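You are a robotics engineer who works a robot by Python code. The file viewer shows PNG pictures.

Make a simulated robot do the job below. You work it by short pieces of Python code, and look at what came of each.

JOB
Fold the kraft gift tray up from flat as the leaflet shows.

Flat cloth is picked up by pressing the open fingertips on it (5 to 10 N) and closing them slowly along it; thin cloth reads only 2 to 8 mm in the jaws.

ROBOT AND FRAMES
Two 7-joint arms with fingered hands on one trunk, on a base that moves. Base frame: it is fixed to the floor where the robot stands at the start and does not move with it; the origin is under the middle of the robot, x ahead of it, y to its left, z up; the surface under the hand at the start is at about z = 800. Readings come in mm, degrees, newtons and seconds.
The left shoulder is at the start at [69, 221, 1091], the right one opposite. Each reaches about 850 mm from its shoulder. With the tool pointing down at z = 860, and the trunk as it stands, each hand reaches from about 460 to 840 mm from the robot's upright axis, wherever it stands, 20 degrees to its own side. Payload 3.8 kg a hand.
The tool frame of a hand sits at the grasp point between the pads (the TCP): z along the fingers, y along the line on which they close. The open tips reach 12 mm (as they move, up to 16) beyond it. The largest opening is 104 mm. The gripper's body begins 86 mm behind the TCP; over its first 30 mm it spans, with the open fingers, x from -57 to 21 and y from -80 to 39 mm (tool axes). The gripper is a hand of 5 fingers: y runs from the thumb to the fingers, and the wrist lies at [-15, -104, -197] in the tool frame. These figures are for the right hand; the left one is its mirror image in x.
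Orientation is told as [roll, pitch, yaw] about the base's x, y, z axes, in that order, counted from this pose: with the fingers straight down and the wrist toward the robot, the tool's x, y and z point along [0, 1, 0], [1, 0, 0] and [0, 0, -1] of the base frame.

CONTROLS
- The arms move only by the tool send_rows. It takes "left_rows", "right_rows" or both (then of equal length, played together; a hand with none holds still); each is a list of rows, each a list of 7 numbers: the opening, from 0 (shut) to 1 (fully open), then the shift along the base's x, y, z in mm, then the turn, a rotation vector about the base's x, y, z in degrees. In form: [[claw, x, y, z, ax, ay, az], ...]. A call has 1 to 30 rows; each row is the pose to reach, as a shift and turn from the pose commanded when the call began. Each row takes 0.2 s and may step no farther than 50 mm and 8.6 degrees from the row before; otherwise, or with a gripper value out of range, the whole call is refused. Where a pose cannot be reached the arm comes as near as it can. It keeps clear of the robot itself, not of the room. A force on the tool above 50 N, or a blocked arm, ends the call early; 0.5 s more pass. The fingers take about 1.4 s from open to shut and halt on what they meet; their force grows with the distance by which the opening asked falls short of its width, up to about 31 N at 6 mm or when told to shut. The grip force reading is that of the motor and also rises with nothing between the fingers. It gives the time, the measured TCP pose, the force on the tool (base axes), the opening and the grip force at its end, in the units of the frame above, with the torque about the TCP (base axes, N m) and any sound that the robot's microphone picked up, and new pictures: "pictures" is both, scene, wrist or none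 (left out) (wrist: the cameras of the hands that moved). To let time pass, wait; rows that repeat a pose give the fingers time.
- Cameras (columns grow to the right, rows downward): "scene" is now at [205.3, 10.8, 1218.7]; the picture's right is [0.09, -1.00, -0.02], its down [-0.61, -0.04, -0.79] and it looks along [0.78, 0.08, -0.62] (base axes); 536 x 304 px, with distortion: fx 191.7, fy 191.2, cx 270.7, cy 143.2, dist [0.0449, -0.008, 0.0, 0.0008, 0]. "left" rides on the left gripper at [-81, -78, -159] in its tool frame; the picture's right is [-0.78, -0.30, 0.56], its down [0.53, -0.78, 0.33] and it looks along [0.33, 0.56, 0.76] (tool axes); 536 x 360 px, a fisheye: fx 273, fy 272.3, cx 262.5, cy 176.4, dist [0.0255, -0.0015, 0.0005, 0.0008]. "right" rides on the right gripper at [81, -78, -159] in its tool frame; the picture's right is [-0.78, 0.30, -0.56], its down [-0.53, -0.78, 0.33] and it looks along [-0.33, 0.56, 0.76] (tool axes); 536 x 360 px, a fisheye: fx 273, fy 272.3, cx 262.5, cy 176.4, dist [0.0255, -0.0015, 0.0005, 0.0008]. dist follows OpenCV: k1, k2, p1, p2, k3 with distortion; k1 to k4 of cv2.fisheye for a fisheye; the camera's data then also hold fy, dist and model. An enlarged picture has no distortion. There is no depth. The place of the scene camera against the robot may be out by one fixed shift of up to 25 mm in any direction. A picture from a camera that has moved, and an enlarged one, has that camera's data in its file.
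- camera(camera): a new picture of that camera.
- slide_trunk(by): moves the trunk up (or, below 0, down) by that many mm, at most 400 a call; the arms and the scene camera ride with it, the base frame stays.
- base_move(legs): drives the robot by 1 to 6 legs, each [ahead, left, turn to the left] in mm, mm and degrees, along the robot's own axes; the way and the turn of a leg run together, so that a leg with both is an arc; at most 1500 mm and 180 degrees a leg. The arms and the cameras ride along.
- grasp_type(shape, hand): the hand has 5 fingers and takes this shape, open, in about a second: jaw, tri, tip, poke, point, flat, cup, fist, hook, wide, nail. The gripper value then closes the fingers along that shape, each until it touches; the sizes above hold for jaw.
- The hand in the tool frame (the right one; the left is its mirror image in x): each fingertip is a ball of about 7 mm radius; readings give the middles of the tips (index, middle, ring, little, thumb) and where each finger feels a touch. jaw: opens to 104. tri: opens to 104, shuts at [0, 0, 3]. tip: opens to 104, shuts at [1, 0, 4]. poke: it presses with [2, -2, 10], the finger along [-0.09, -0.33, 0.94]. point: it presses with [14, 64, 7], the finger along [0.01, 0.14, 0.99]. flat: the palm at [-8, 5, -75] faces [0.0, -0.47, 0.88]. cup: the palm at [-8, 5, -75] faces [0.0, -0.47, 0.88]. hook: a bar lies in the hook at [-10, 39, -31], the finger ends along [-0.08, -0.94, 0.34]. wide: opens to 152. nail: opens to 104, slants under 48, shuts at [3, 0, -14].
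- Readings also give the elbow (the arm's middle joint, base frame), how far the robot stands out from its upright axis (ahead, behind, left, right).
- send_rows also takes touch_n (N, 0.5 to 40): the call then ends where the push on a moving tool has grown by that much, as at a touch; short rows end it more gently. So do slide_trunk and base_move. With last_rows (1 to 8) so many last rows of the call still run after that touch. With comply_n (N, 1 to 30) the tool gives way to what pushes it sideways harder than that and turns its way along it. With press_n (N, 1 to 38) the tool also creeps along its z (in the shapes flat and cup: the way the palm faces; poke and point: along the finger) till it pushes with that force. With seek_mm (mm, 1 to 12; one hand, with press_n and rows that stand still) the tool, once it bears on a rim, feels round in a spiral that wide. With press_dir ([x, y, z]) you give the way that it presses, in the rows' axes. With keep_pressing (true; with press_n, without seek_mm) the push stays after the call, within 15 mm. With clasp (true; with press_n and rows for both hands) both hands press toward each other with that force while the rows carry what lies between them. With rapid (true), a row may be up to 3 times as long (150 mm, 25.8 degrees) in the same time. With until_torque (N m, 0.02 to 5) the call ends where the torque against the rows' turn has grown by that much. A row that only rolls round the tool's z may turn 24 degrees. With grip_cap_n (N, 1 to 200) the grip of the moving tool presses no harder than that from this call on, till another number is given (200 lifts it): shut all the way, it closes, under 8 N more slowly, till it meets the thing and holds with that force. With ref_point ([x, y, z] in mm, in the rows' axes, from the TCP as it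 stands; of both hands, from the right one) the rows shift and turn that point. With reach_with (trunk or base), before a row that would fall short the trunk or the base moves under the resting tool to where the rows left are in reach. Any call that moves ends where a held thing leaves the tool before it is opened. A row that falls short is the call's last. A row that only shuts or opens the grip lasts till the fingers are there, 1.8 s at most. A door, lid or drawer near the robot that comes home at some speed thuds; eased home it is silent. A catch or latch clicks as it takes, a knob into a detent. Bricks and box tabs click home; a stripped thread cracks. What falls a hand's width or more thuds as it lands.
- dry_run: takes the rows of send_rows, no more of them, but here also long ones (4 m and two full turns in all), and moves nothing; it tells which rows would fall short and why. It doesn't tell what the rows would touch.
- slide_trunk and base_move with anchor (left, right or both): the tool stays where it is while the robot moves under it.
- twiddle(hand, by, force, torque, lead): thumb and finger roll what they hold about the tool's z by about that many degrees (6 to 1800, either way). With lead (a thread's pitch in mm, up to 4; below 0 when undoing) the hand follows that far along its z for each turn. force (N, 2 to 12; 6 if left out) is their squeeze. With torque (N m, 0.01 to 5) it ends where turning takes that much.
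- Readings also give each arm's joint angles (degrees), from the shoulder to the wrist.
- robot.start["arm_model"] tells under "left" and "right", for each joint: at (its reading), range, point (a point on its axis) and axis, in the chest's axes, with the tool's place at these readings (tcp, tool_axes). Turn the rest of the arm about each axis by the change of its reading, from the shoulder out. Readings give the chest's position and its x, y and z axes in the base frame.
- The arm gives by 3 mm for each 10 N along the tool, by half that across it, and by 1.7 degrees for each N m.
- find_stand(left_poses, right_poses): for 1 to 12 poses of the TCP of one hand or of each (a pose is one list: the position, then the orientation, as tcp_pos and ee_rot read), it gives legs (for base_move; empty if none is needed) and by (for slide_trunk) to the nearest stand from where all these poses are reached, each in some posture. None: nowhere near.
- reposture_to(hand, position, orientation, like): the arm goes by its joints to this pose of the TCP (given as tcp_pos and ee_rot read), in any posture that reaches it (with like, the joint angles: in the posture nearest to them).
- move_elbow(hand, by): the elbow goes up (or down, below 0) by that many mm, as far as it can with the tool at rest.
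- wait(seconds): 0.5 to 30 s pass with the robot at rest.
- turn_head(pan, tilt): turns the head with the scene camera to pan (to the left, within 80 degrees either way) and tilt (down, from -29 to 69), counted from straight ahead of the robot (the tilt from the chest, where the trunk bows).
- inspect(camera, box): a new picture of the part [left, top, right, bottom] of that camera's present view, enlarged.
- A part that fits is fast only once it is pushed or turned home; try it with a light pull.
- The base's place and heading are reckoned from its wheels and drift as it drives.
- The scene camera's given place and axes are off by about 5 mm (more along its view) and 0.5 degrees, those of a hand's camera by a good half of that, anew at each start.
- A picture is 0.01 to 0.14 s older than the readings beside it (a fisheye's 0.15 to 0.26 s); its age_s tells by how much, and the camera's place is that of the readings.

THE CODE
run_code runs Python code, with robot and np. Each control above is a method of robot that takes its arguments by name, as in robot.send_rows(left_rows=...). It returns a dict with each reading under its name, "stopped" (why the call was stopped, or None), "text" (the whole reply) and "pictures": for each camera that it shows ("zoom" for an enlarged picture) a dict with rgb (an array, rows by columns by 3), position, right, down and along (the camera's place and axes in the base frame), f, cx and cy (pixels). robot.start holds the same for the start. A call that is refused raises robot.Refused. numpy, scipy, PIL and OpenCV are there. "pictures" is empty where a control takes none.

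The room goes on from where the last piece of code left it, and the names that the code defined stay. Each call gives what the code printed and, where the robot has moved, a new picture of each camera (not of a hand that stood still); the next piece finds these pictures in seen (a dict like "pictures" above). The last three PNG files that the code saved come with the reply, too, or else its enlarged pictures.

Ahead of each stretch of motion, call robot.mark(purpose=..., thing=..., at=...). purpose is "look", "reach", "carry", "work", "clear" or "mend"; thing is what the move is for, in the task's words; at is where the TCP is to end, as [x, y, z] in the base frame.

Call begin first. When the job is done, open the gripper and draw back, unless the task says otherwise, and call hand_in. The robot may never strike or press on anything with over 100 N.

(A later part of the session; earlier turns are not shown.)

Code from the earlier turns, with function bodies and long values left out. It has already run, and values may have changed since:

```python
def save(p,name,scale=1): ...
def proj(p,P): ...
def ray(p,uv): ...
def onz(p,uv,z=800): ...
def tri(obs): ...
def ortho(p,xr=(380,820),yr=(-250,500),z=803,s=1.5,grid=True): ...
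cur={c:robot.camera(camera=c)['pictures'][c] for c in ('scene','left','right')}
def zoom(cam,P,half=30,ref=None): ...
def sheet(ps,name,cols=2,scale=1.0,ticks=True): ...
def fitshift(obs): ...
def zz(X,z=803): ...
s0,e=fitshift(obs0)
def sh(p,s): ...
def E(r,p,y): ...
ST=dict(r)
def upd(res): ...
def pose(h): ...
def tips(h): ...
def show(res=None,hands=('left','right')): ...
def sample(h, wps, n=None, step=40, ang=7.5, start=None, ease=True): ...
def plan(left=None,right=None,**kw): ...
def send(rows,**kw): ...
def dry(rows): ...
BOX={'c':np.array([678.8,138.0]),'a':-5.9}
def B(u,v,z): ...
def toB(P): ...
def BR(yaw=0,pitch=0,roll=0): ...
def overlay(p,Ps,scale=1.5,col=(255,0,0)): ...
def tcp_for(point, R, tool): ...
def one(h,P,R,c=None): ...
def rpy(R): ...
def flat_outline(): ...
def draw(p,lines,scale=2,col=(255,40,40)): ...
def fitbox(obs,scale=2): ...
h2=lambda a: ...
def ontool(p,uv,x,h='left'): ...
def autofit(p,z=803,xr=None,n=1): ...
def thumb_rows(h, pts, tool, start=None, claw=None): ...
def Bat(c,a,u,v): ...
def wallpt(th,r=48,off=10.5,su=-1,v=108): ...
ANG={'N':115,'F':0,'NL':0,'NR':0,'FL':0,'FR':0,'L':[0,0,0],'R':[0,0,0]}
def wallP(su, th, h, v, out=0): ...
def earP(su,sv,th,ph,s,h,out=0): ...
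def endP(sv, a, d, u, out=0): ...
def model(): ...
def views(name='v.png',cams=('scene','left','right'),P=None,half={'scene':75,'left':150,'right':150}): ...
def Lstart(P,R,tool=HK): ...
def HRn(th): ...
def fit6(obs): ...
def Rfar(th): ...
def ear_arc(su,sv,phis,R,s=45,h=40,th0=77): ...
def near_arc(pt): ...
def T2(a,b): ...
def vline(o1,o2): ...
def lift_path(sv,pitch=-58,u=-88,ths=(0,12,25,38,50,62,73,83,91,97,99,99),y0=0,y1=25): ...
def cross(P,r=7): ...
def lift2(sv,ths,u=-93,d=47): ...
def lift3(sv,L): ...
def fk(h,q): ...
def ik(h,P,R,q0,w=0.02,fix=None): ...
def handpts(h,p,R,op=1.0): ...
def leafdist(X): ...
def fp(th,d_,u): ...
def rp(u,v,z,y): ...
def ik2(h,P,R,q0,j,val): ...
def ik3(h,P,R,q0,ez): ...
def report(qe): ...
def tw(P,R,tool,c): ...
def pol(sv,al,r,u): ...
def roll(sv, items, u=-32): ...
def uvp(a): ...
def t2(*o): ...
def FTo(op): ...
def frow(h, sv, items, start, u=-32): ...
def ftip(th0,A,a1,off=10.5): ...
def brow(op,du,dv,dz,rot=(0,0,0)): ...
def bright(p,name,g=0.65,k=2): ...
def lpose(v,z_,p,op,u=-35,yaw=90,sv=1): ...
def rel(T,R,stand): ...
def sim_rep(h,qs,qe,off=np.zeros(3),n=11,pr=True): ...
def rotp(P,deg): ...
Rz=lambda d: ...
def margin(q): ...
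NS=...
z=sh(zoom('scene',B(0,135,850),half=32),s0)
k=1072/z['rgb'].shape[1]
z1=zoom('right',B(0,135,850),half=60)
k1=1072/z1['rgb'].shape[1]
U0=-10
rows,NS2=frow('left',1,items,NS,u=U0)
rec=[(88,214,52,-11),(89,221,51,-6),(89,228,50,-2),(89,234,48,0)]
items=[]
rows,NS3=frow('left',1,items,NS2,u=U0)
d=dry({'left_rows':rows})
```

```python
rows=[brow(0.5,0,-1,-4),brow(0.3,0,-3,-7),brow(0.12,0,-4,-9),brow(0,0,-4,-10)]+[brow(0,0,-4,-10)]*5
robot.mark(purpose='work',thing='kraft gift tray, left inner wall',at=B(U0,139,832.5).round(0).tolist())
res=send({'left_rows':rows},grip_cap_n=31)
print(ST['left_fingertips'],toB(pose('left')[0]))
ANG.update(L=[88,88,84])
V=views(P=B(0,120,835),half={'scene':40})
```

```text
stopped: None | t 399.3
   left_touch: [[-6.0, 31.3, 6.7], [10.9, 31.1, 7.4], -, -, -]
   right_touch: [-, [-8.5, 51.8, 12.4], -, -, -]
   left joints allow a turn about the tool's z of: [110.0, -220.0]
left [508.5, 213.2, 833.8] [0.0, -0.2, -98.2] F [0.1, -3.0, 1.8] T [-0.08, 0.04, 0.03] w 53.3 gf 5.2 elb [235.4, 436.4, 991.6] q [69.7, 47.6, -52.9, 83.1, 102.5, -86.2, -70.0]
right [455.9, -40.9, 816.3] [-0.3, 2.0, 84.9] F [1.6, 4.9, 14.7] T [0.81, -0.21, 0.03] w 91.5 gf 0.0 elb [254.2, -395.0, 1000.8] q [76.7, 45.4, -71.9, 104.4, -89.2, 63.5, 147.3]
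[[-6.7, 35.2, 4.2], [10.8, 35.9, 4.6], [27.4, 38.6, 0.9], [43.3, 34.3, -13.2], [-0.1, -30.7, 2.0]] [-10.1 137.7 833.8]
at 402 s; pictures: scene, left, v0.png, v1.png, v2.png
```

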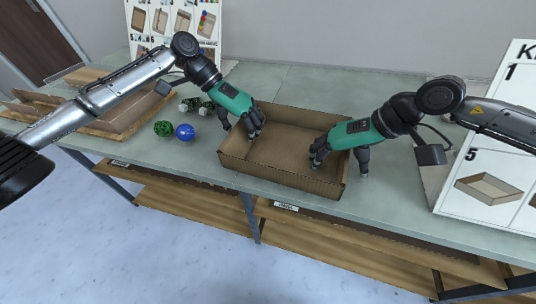

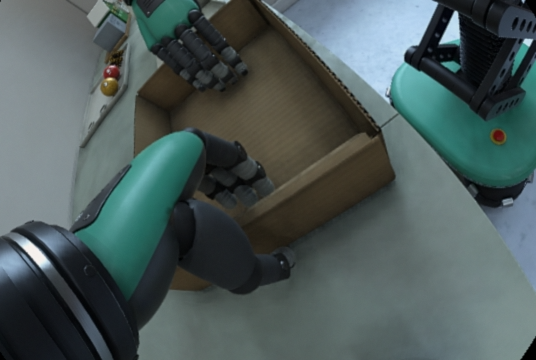

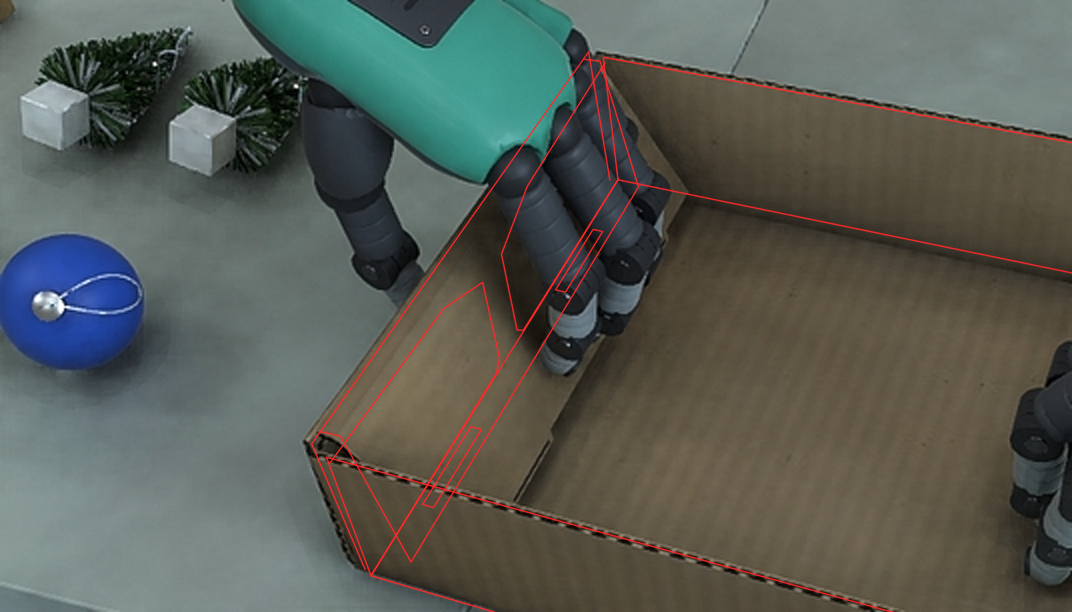

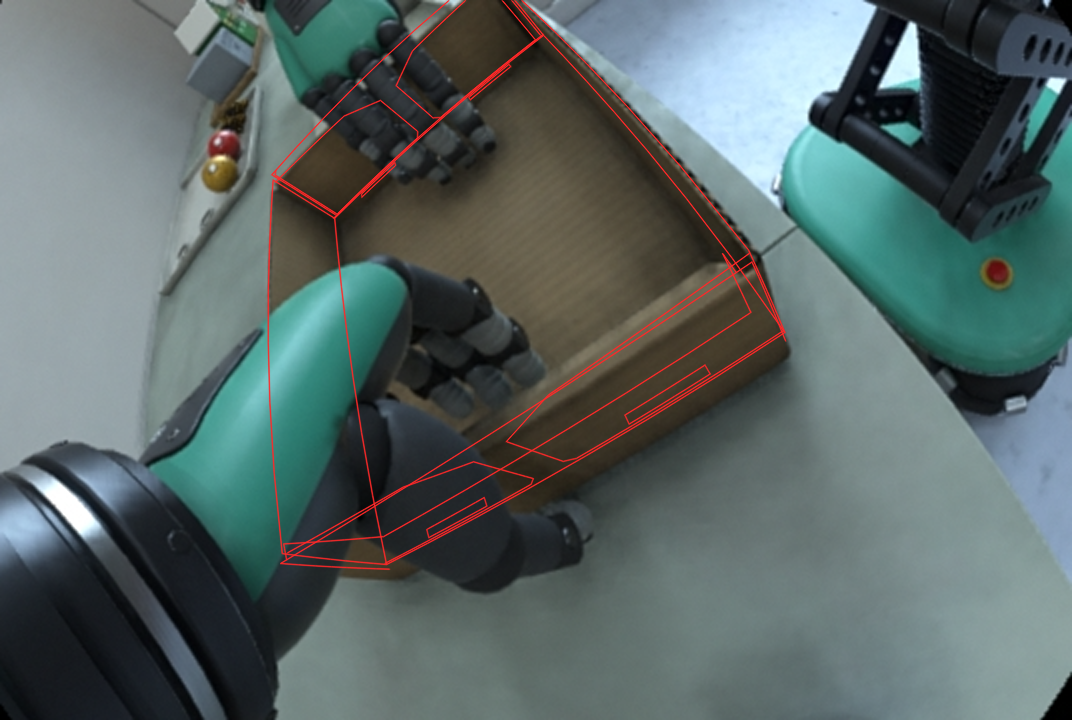

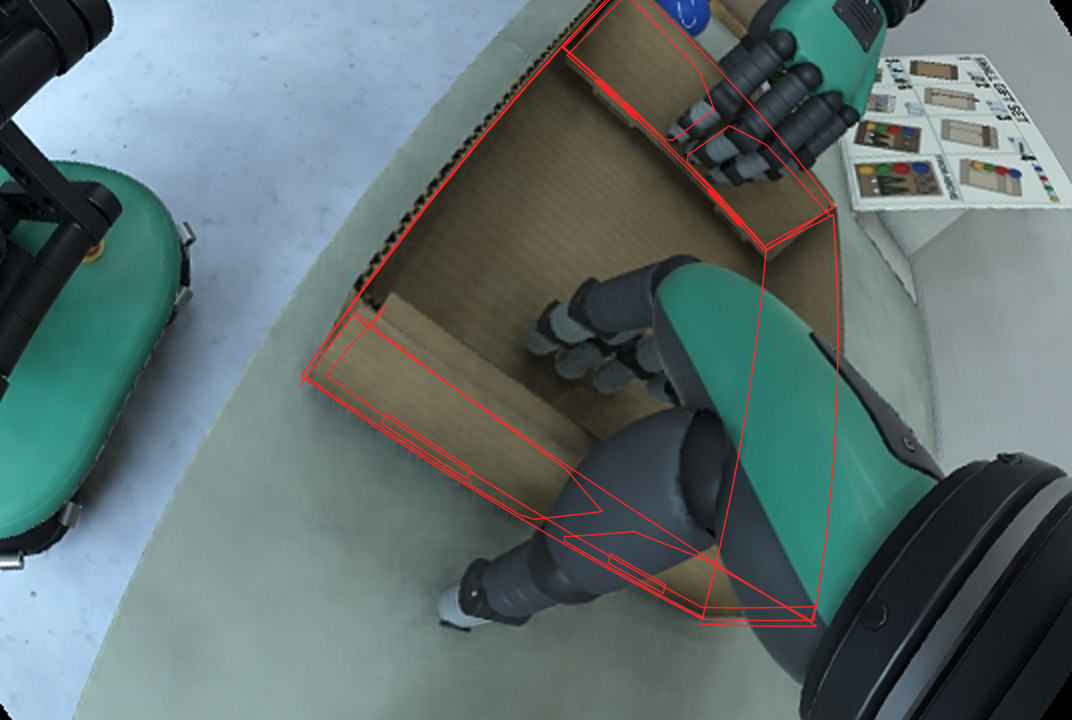

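```python
res=upd(robot.wait(seconds=0.5)); show(res); print(ST['left_fingertips'],ST['right_fingertips'])
cur['right']=robot.camera(camera='right')['pictures']['right']
z=zoom('right',B(-40,-130,850),half=60); bright(z,'z0.png',0.7)
cur['left']=robot.camera(camera='left')['pictures']['left']
z=zoom('left',B(0,-130,820),half=50); bright(z,'z1.png',0.6)
z=zoom('right',B(0,125,825),half=55); bright(z,'z2.png',0.7)
```

```text
stopped: None | t 404.5
   left_touch: [[-6.5, 22.2, 5.3], [10.5, 21.5, 7.0], -, -, -]
   right_touch: [-, [-8.6, 55.1, 11.3], -, -, -]
left [507.5, 212.0, 832.2] [0.0, 0.1, -98.3] F [-0.9, -3.9, 0.6] T [-0.01, 0.04, 0.03] w 37.9 gf 4.5 elb [235.6, 436.6, 989.1] q [69.7, 47.5, -53.1, 83.2, 102.2, -86.0, -70.0]
right [455.1, -42.1, 816.1] [-0.1, 2.3, 84.8] F [-0.8, -1.0, 13.7] T [0.73, -0.19, 0.06] w 93.2 gf 0.1 elb [253.4, -392.0, 1001.1] q [76.8, 45.4, -71.9, 104.4, -89.0, 63.9, 147.3]
[[-6.1, 26.3, 4.3], [11.1, 27.1, 3.4], [27.4, 38.6, 0.9], [42.3, 23.3, -13.6], [-1.1, -20.0, 1.9]] [[5.4, 53.7, 4.3], [-11.0, 53.5, 3.4], [-27.3, 53.2, -0.5], [-43.0, 52.3, -15.7], [0.7, -54.2, 2.5]]
at 405 s; pictures: scene, left, z0.png, z1.png, z2.png
```

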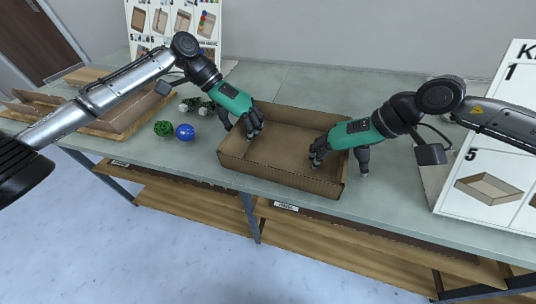

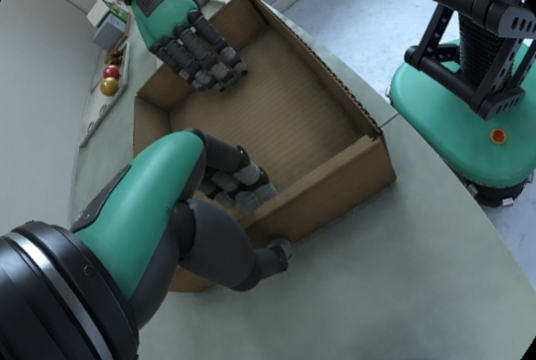

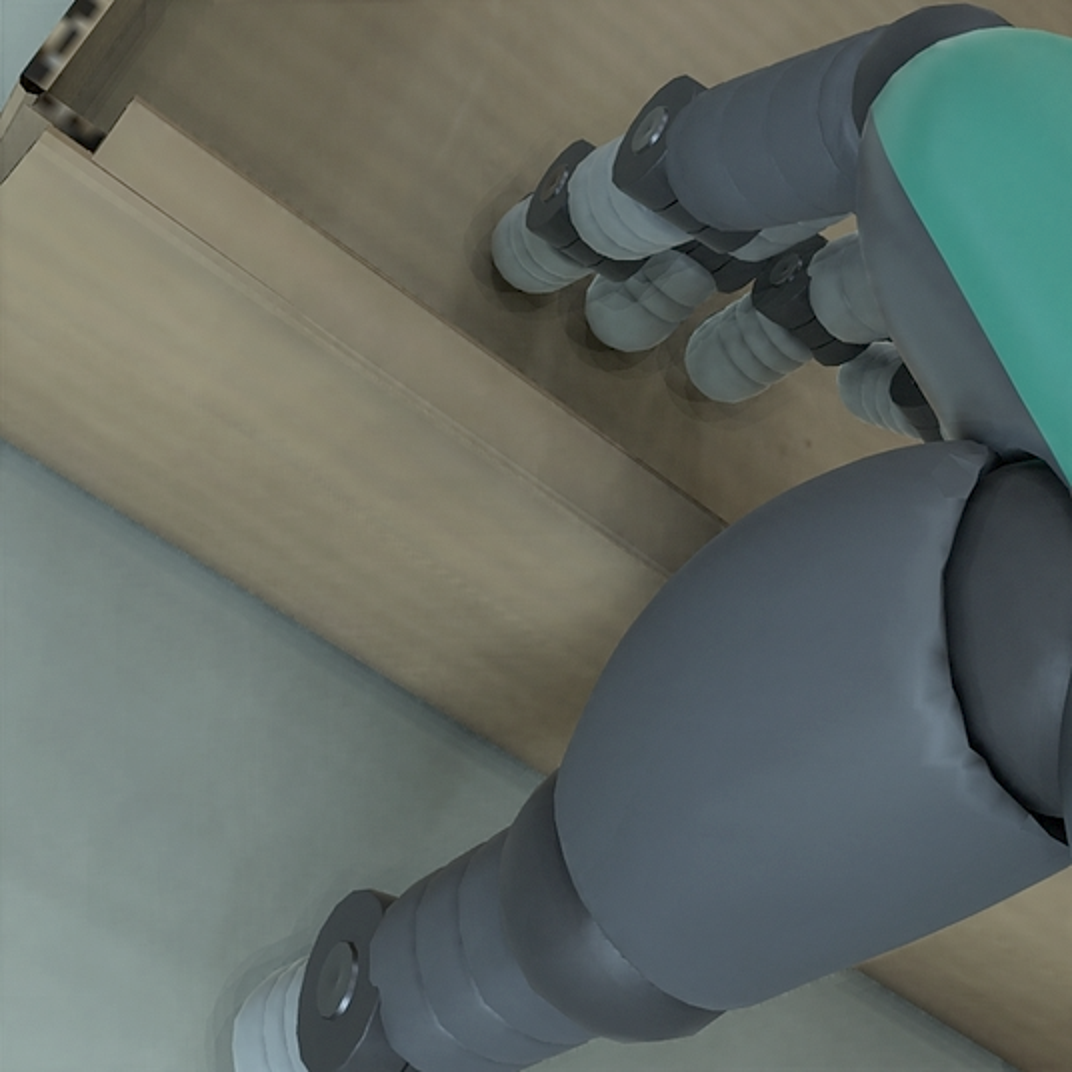

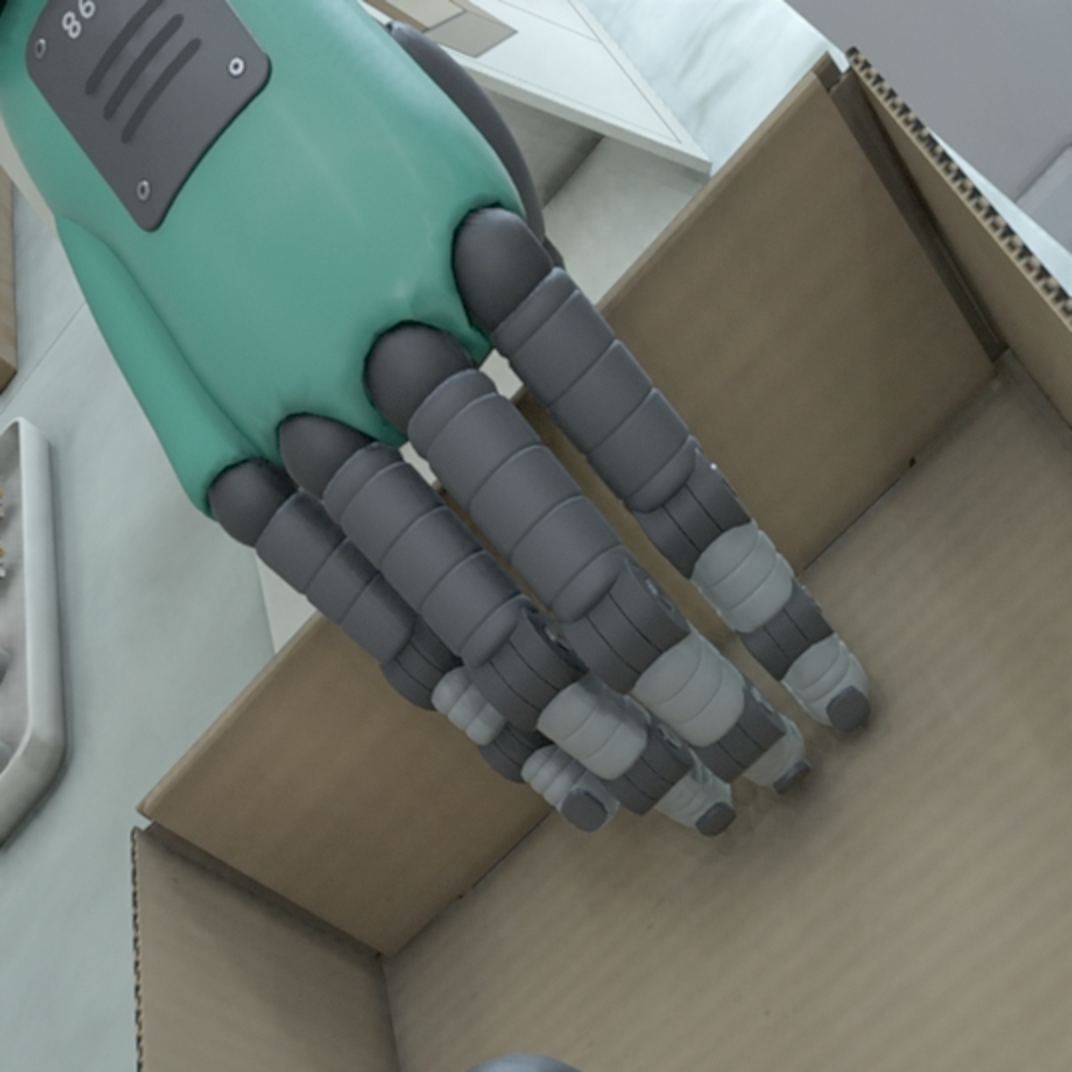

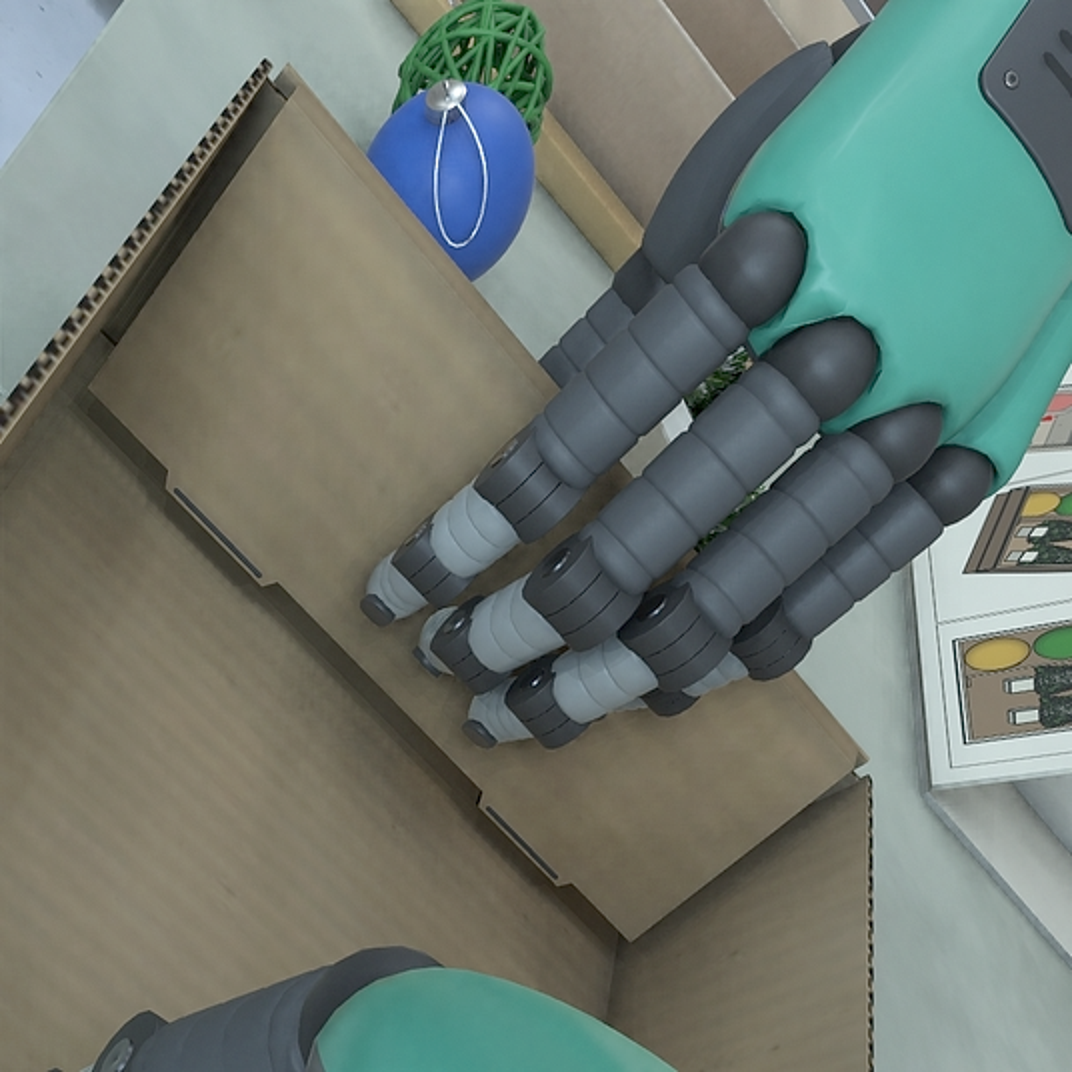

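```python
res=upd(robot.wait(seconds=4)); show(res); print(ST['left_fingertips'])
cur['right']=robot.camera(camera='right')['pictures']['right']
z=zoom('right',B(0,125,825),half=55); bright(z,'z2.png',0.7)
z=zoom('scene',B(0,125,825),half=32); bright(z,'z1.png',0.7)
```

```text
stopped: None | t 409.4
   left_touch: [[-6.4, 19.3, 6.0], [11.1, 18.7, 6.9], -, -, -]
   right_touch: [-, [-8.6, 54.5, 11.7], -, -, -]
left [507.5, 212.1, 831.8] [0.0, 0.1, -98.3] F [0.1, -3.6, 0.9] T [-0.04, 0.0, 0.0] w 32.5 gf 5.4 elb [235.6, 436.6, 989.1] q [69.6, 47.5, -53.1, 83.1, 102.2, -86.0, -70.0]
right [455.9, -41.3, 817.0] [-0.1, 2.2, 84.8] F [-1.2, -0.2, 14.3] T [0.77, -0.19, 0.04] w 93.6 gf 0.1 elb [253.4, -392.0, 1001.1] q [76.8, 45.4, -71.9, 104.4, -89.0, 63.8, 147.2]
[[-6.3, 23.6, 3.8], [10.6, 24.1, 4.0], [27.4, 38.6, 0.9], [41.7, 20.0, -13.2], [-1.0, -18.9, 2.5]]
at 409 s; pictures: scene, z2.png, z1.png
```

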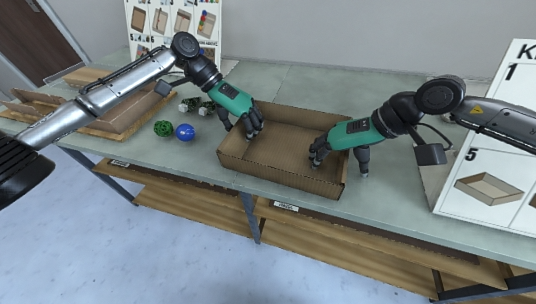

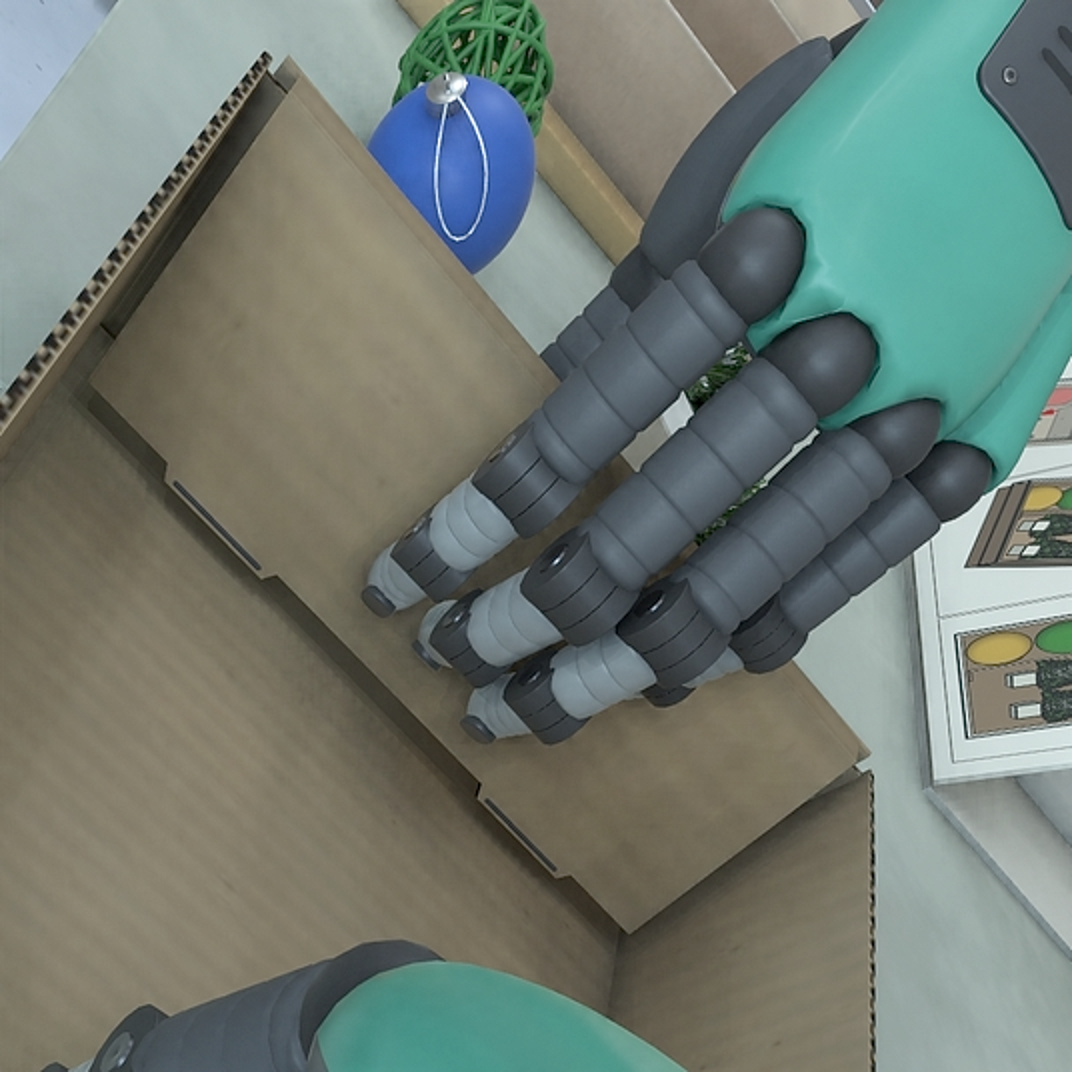

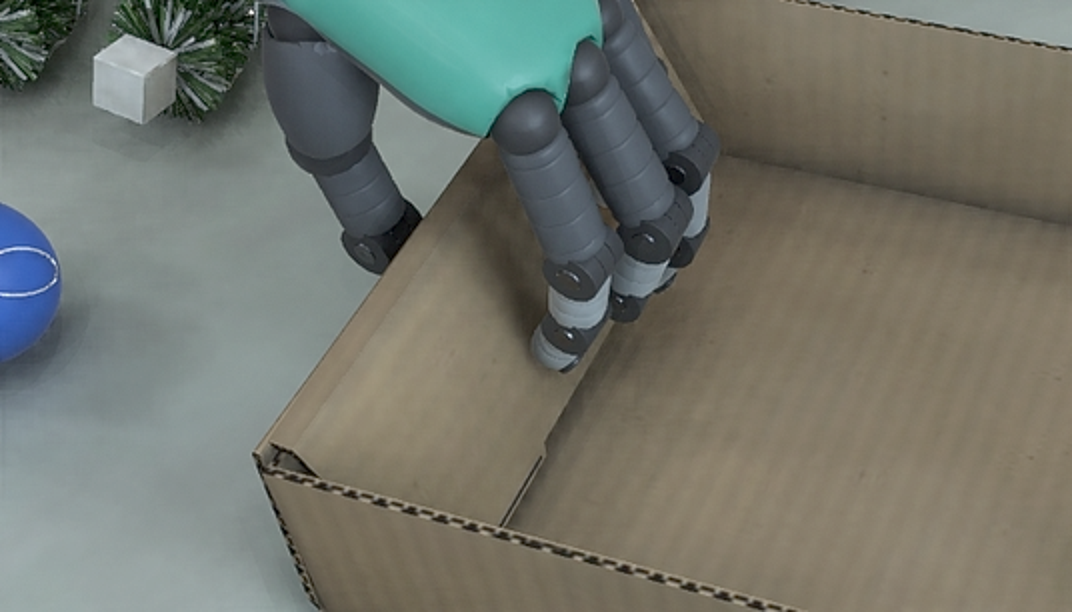

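```python
rows=[brow(0,0,3,0.7),brow(0,0,6,1.4),brow(0,0,9,2),brow(0,0,9,2),brow(0,0,9,2)]
robot.mark(purpose='work',thing='kraft gift tray, left inner wall',at=B(U0,146.5,834).round(0).tolist())
res=send({'left_rows':rows},touch_n=14)
print(ST['left_fingertips'],toB(pose('left')[0]))
cur['right']=robot.camera(camera='right')['pictures']['right']
z=zoom('right',B(0,125,825),half=55); bright(z,'z2.png',0.7)
z=zoom('scene',B(0,125,825),half=32); bright(z,'z1.png',0.7)
```

```text
stopped: stopped in row 3 (left hand): the held thing left the tool; the commanded pose is now the measured one | t 410.4
   left_touch: [[-6.2, 17.5, 6.4], [10.7, 17.1, 6.5], -, -, [-1.3, -9.0, 0.3]]
   right_touch: [-, [-9.5, 55.4, 11.6], -, -, -]
   left joints allow a turn about the tool's z of: [110.0, -220.0]
   stopped in row 3 (left hand): the held thing left the tool; the commanded pose is now the measured one
left [508.1, 214.7, 831.0] [0.0, 0.1, -98.3] F [-0.5, -2.8, 0.4] T [-0.06, 0.03, -0.02] w 30.2 gf 6.6 elb [236.2, 434.4, 988.6] q [69.5, 47.6, -53.0, 83.1, 102.2, -86.1, -70.3]
right [456.2, -41.4, 816.9] [-0.3, 2.3, 84.8] F [0.9, 0.6, 14.4] T [0.81, -0.24, -0.01] w 93.4 gf 0.1 elb [255.0, -393.1, 1005.4] q [76.8, 45.4, -71.9, 104.4, -89.1, 63.8, 147.3]
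[[-6.1, 21.9, 3.7], [11.1, 23.1, 3.8], [27.1, 36.7, 1.0], [41.7, 20.0, -13.2], [-0.8, -15.8, 1.2]] [-10.8 139.1 831. ]
at 410 s; pictures: scene, z2.png, z1.png
```

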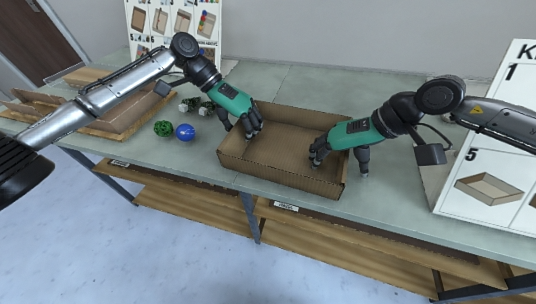

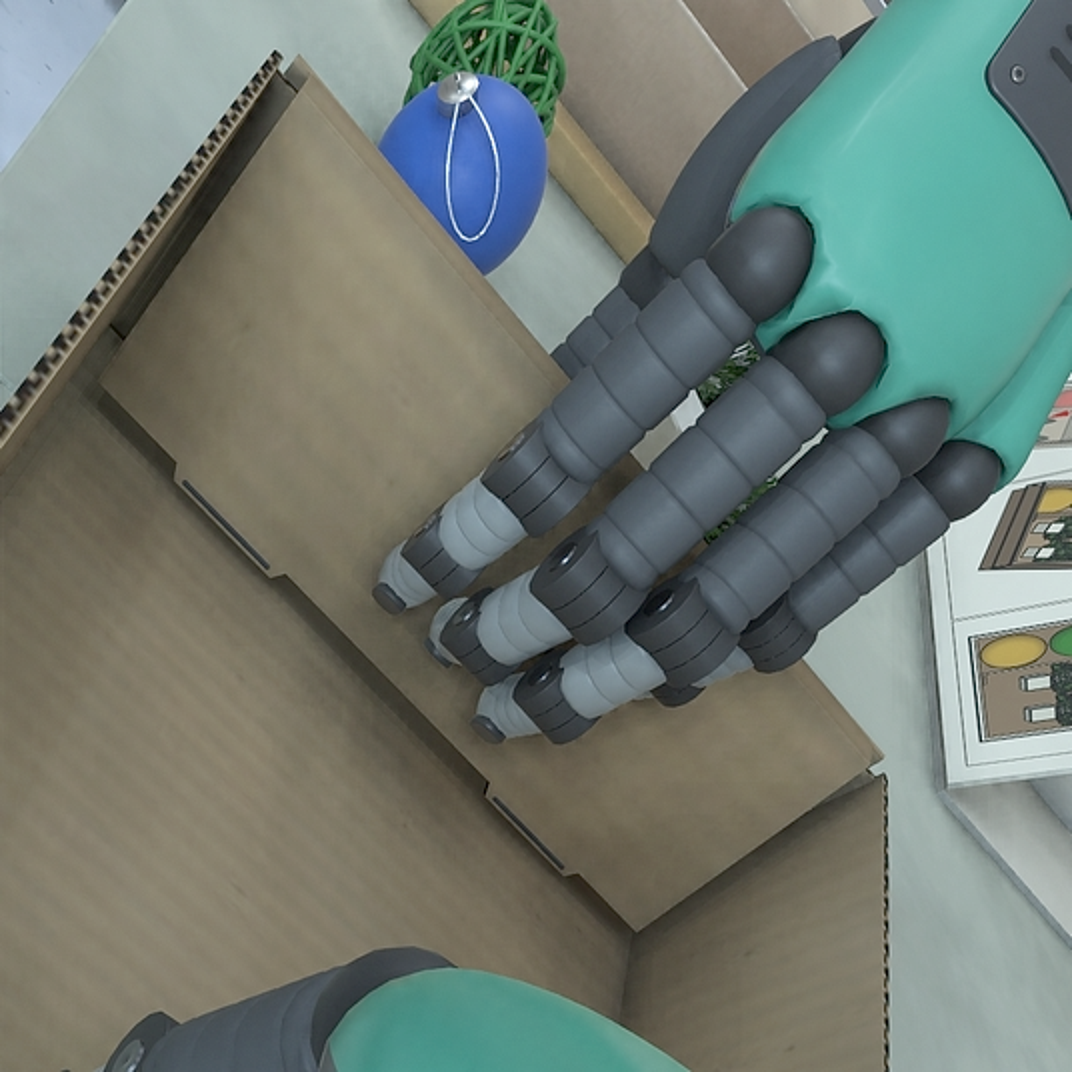

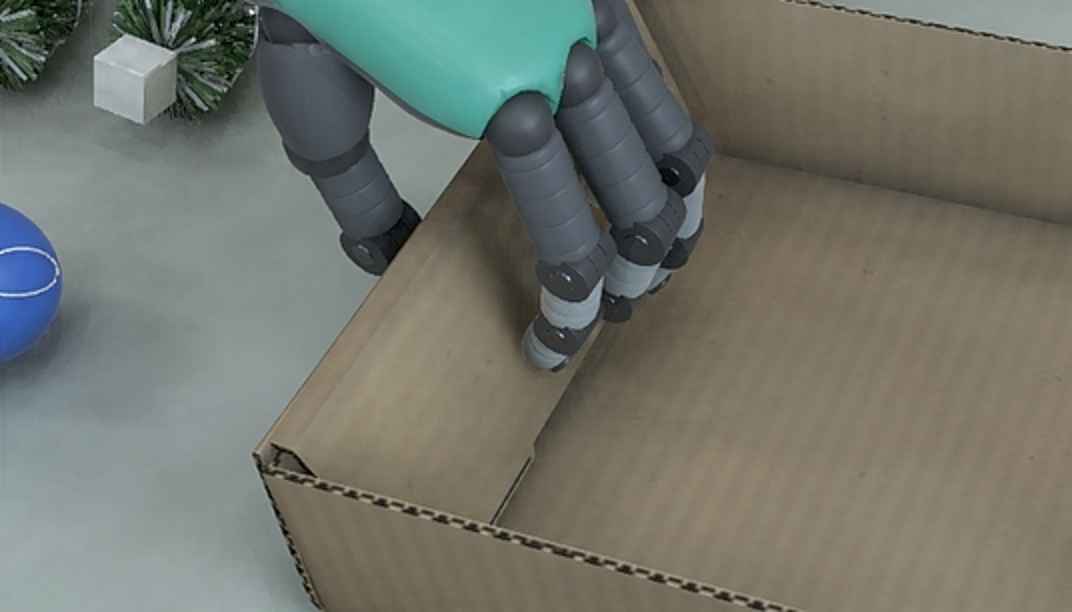

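```python
rows=[brow(0.28,0,2,0.3),brow(0.28,0,5,1),brow(0.28,0,8,1.6),brow(0.28,0,11,2.1),brow(0.28,0,13.5,2.4)]
robot.mark(purpose='work',thing='kraft gift tray, left inner wall',at=B(U0,152.5,833.5).round(0).tolist())
res=send({'left_rows':rows},touch_n=13)
print(ST['left_fingertips'],toB(pose('left')[0]))
cur['right']=robot.camera(camera='right')['pictures']['right']
z=zoom('right',B(0,125,825),half=55); bright(z,'z2.png',0.7)
z=zoom('scene',B(0,125,825),half=32); bright(z,'z1.png',0.7)
```

```text
stopped: stopped in row 5 (left hand): the held thing left the tool; the commanded pose is now the measured one | t 412.0
   left_touch: [[-5.5, 18.0, 5.4], [11.4, 18.0, 5.6], -, -, -]
   right_touch: [-, [-6.6, 58.9, 11.7], -, -, -]
   left joints allow a turn about the tool's z of: [110.0, -220.0]
   stopped in row 5 (left hand): the held thing left the tool; the commanded pose is now the measured one
left [509.0, 222.9, 830.3] [0.1, 0.0, -98.4] F [-0.8, -3.2, 1.0] T [-0.02, -0.02, 0.01] w 30.3 gf 0.0 elb [232.6, 438.6, 991.8] q [69.3, 48.1, -52.4, 82.5, 102.4, -86.8, -71.3]
right [456.4, -39.8, 816.7] [-0.3, 2.2, 84.8] F [1.6, 3.9, 12.7] T [0.8, -0.13, 0.01] w 94.4 gf 0.0 elb [254.3, -395.2, 1003.8] q [76.8, 45.3, -71.9, 104.3, -89.1, 63.7, 147.4]
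[[-5.8, 23.3, 4.2], [10.3, 23.1, 4.0], [27.6, 22.1, 0.6], [41.8, 23.9, -12.3], [0.3, -22.5, 2.9]] [-11.  147.3 830.3]
at 412 s; pictures: scene, left, z2.png, z1.png
```

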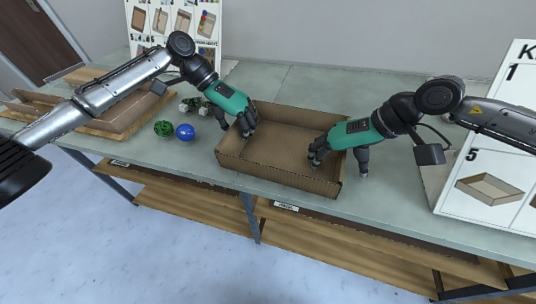

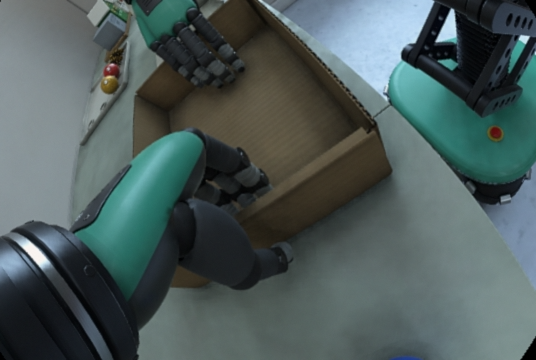

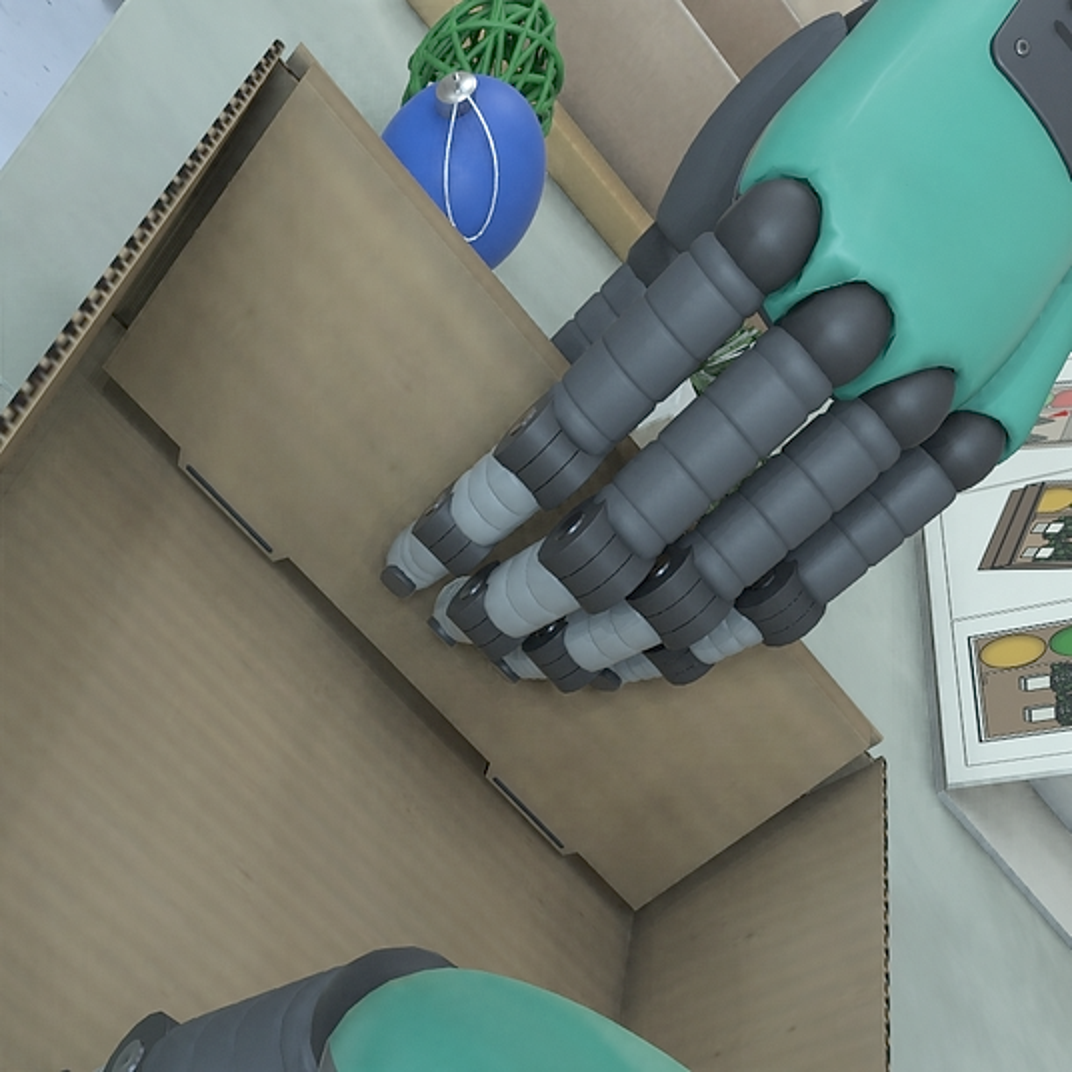

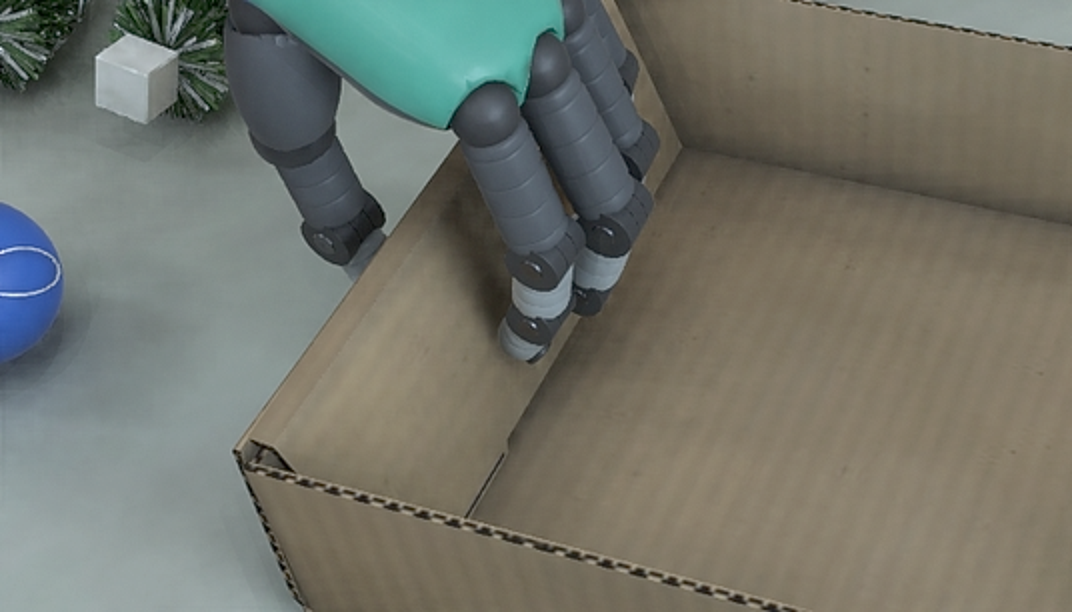

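```python
rows=[brow(0,0,0.5,1),brow(0,0,1,2)]+[brow(0,0,1,2)]*12
robot.mark(purpose='work',thing='kraft gift tray, left inner wall',at=B(U0,148.5,832.5).round(0).tolist())
res=send({'left_rows':rows},grip_cap_n=31)
print(ST['left_fingertips'],toB(pose('left')[0]))
cur['right']=robot.camera(camera='right')['pictures']['right']
z=zoom('right',B(0,125,825),half=55); bright(z,'z2.png',0.7)
z=zoom('scene',B(0,125,825),half=32); bright(z,'z1.png',0.7)
```

```text
stopped: None | t 415.0
   left_touch: [[-5.8, 15.6, 4.8], [10.4, 16.2, 5.2], [26.9, 14.2, 1.3], -, [0.4, -2.5, 0.8]]
   right_touch: [-, [-9.4, 53.2, 12.9], -, -, -]
   left joints allow a turn about the tool's z of: [110.0, -220.0]
left [510.1, 226.0, 832.0] [0.1, -0.1, -98.5] F [-0.8, 2.5, -0.7] T [-0.06, 0.01, -0.13] w 18.3 gf 31.1 elb [232.6, 438.6, 991.8] q [69.3, 48.3, -52.2, 82.0, 102.7, -87.2, -71.8]
right [454.9, -39.0, 817.5] [-0.3, 2.1, 84.7] F [1.0, 1.7, 15.1] T [0.83, -0.2, 0.02] w 92.7 gf 0.1 elb [252.0, -393.3, 1004.0] q [76.7, 45.5, -71.8, 104.6, -89.1, 63.6, 147.4]
[[-5.4, 20.6, 2.9], [12.3, 20.9, 2.5], [27.8, 19.7, -0.1], [41.3, 18.5, -11.7], [0.2, -5.3, 2.4]] [-10.4 150.5 832. ]
at 417 s; pictures: scene, left, z2.png, z1.png
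```

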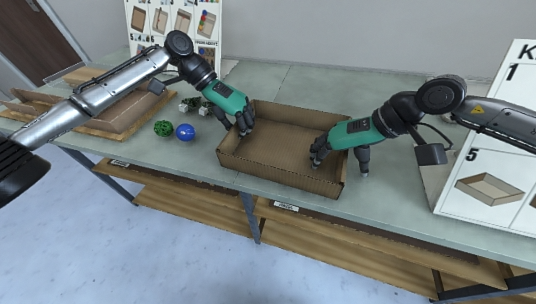

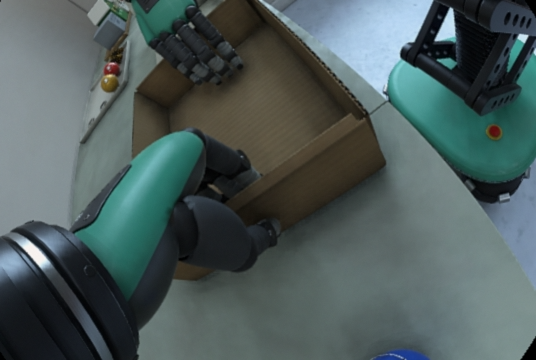

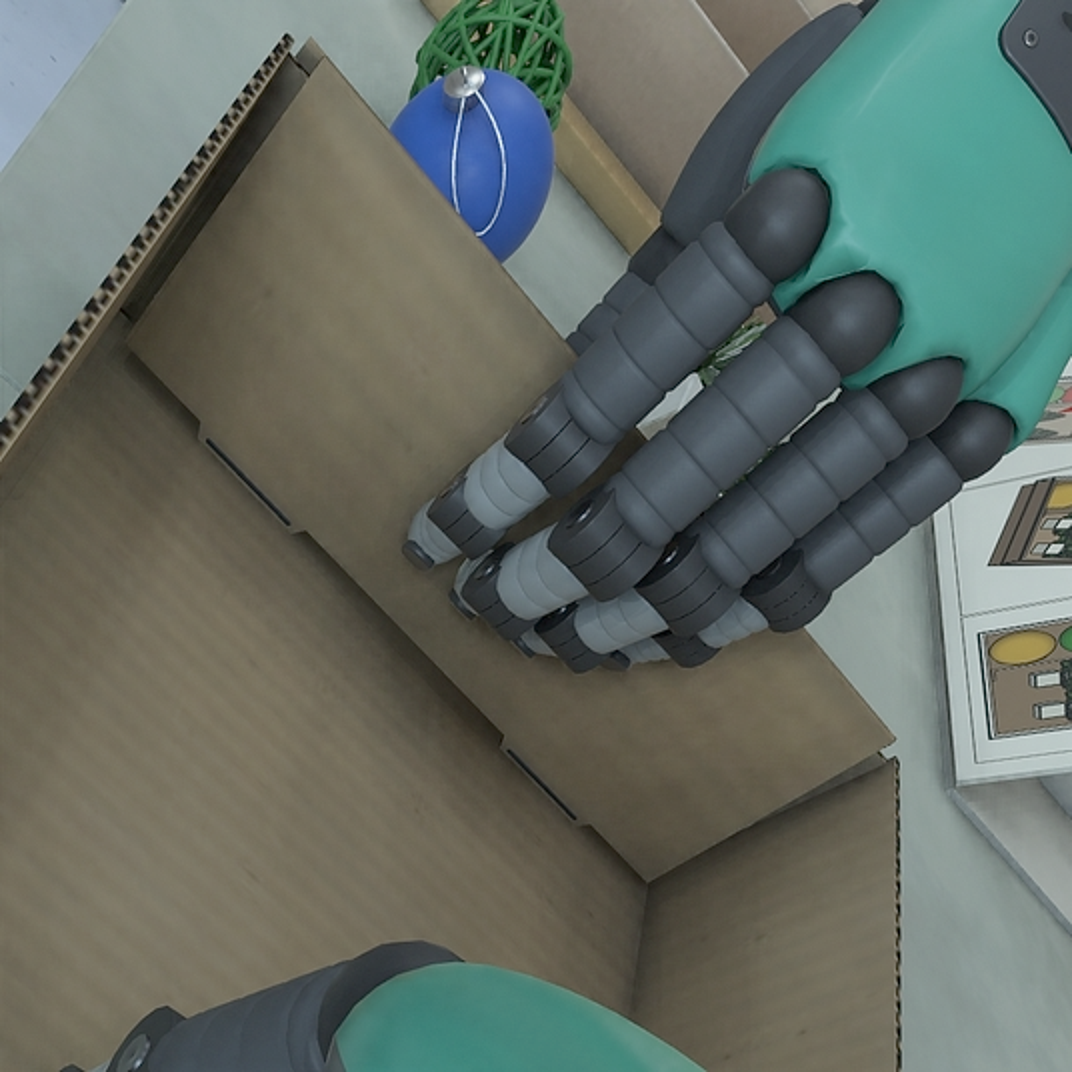

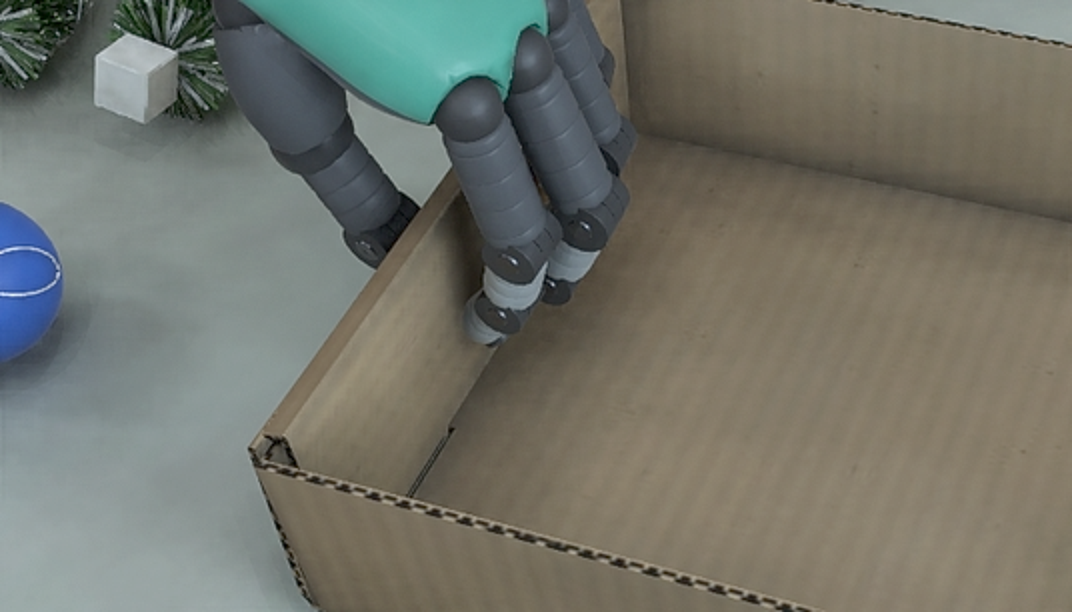

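```python
res=upd(robot.wait(seconds=0.5)); show(res); print(ST['left_fingertips'],toB(pose('left')[0]))
cur['right']=robot.camera(camera='right')['pictures']['right']
z=zoom('right',B(-55,133,806),half=22); bright(z,'z0.png',0.6)
z=zoom('right',B(55,133,806),half=22); bright(z,'z1.png',0.6)
z=zoom('scene',B(-45,133,815),half=16); bright(z,'z2.png',0.65)
```

```text
stopped: None | t 417.5
   left_touch: [[-6.8, 12.6, 2.3], [10.0, 11.8, 1.6], [28.4, 11.2, -1.0], [42.4, 11.8, -12.0], [0.3, 2.0, 1.2]]
   right_touch: [-, [-10.4, 53.2, 12.3], -, -, -]
left [510.1, 227.5, 832.0] [0.0, 0.1, -98.3] F [1.4, 4.3, 0.0] T [0.02, -0.02, -0.08] w 14.6 gf 30.9 elb [231.6, 438.6, 995.8] q [69.4, 48.4, -52.2, 82.0, 102.5, -87.2, -71.8]
right [456.8, -42.7, 816.8] [-0.2, 2.4, 84.9] F [-1.4, -2.2, 14.8] T [0.78, -0.19, 0.04] w 92.8 gf 0.1 elb [251.3, -395.1, 1005.0] q [76.8, 45.5, -71.8, 104.5, -89.1, 64.0, 147.4]
[[-5.1, 16.2, 2.8], [9.8, 16.9, 1.8], [27.7, 16.2, -0.3], [41.1, 16.7, -11.7], [-0.1, -1.8, 0.9]] [-10.6 152.  832. ]
at 417 s; pictures: scene, z0.png, z1.png, z2.png
```

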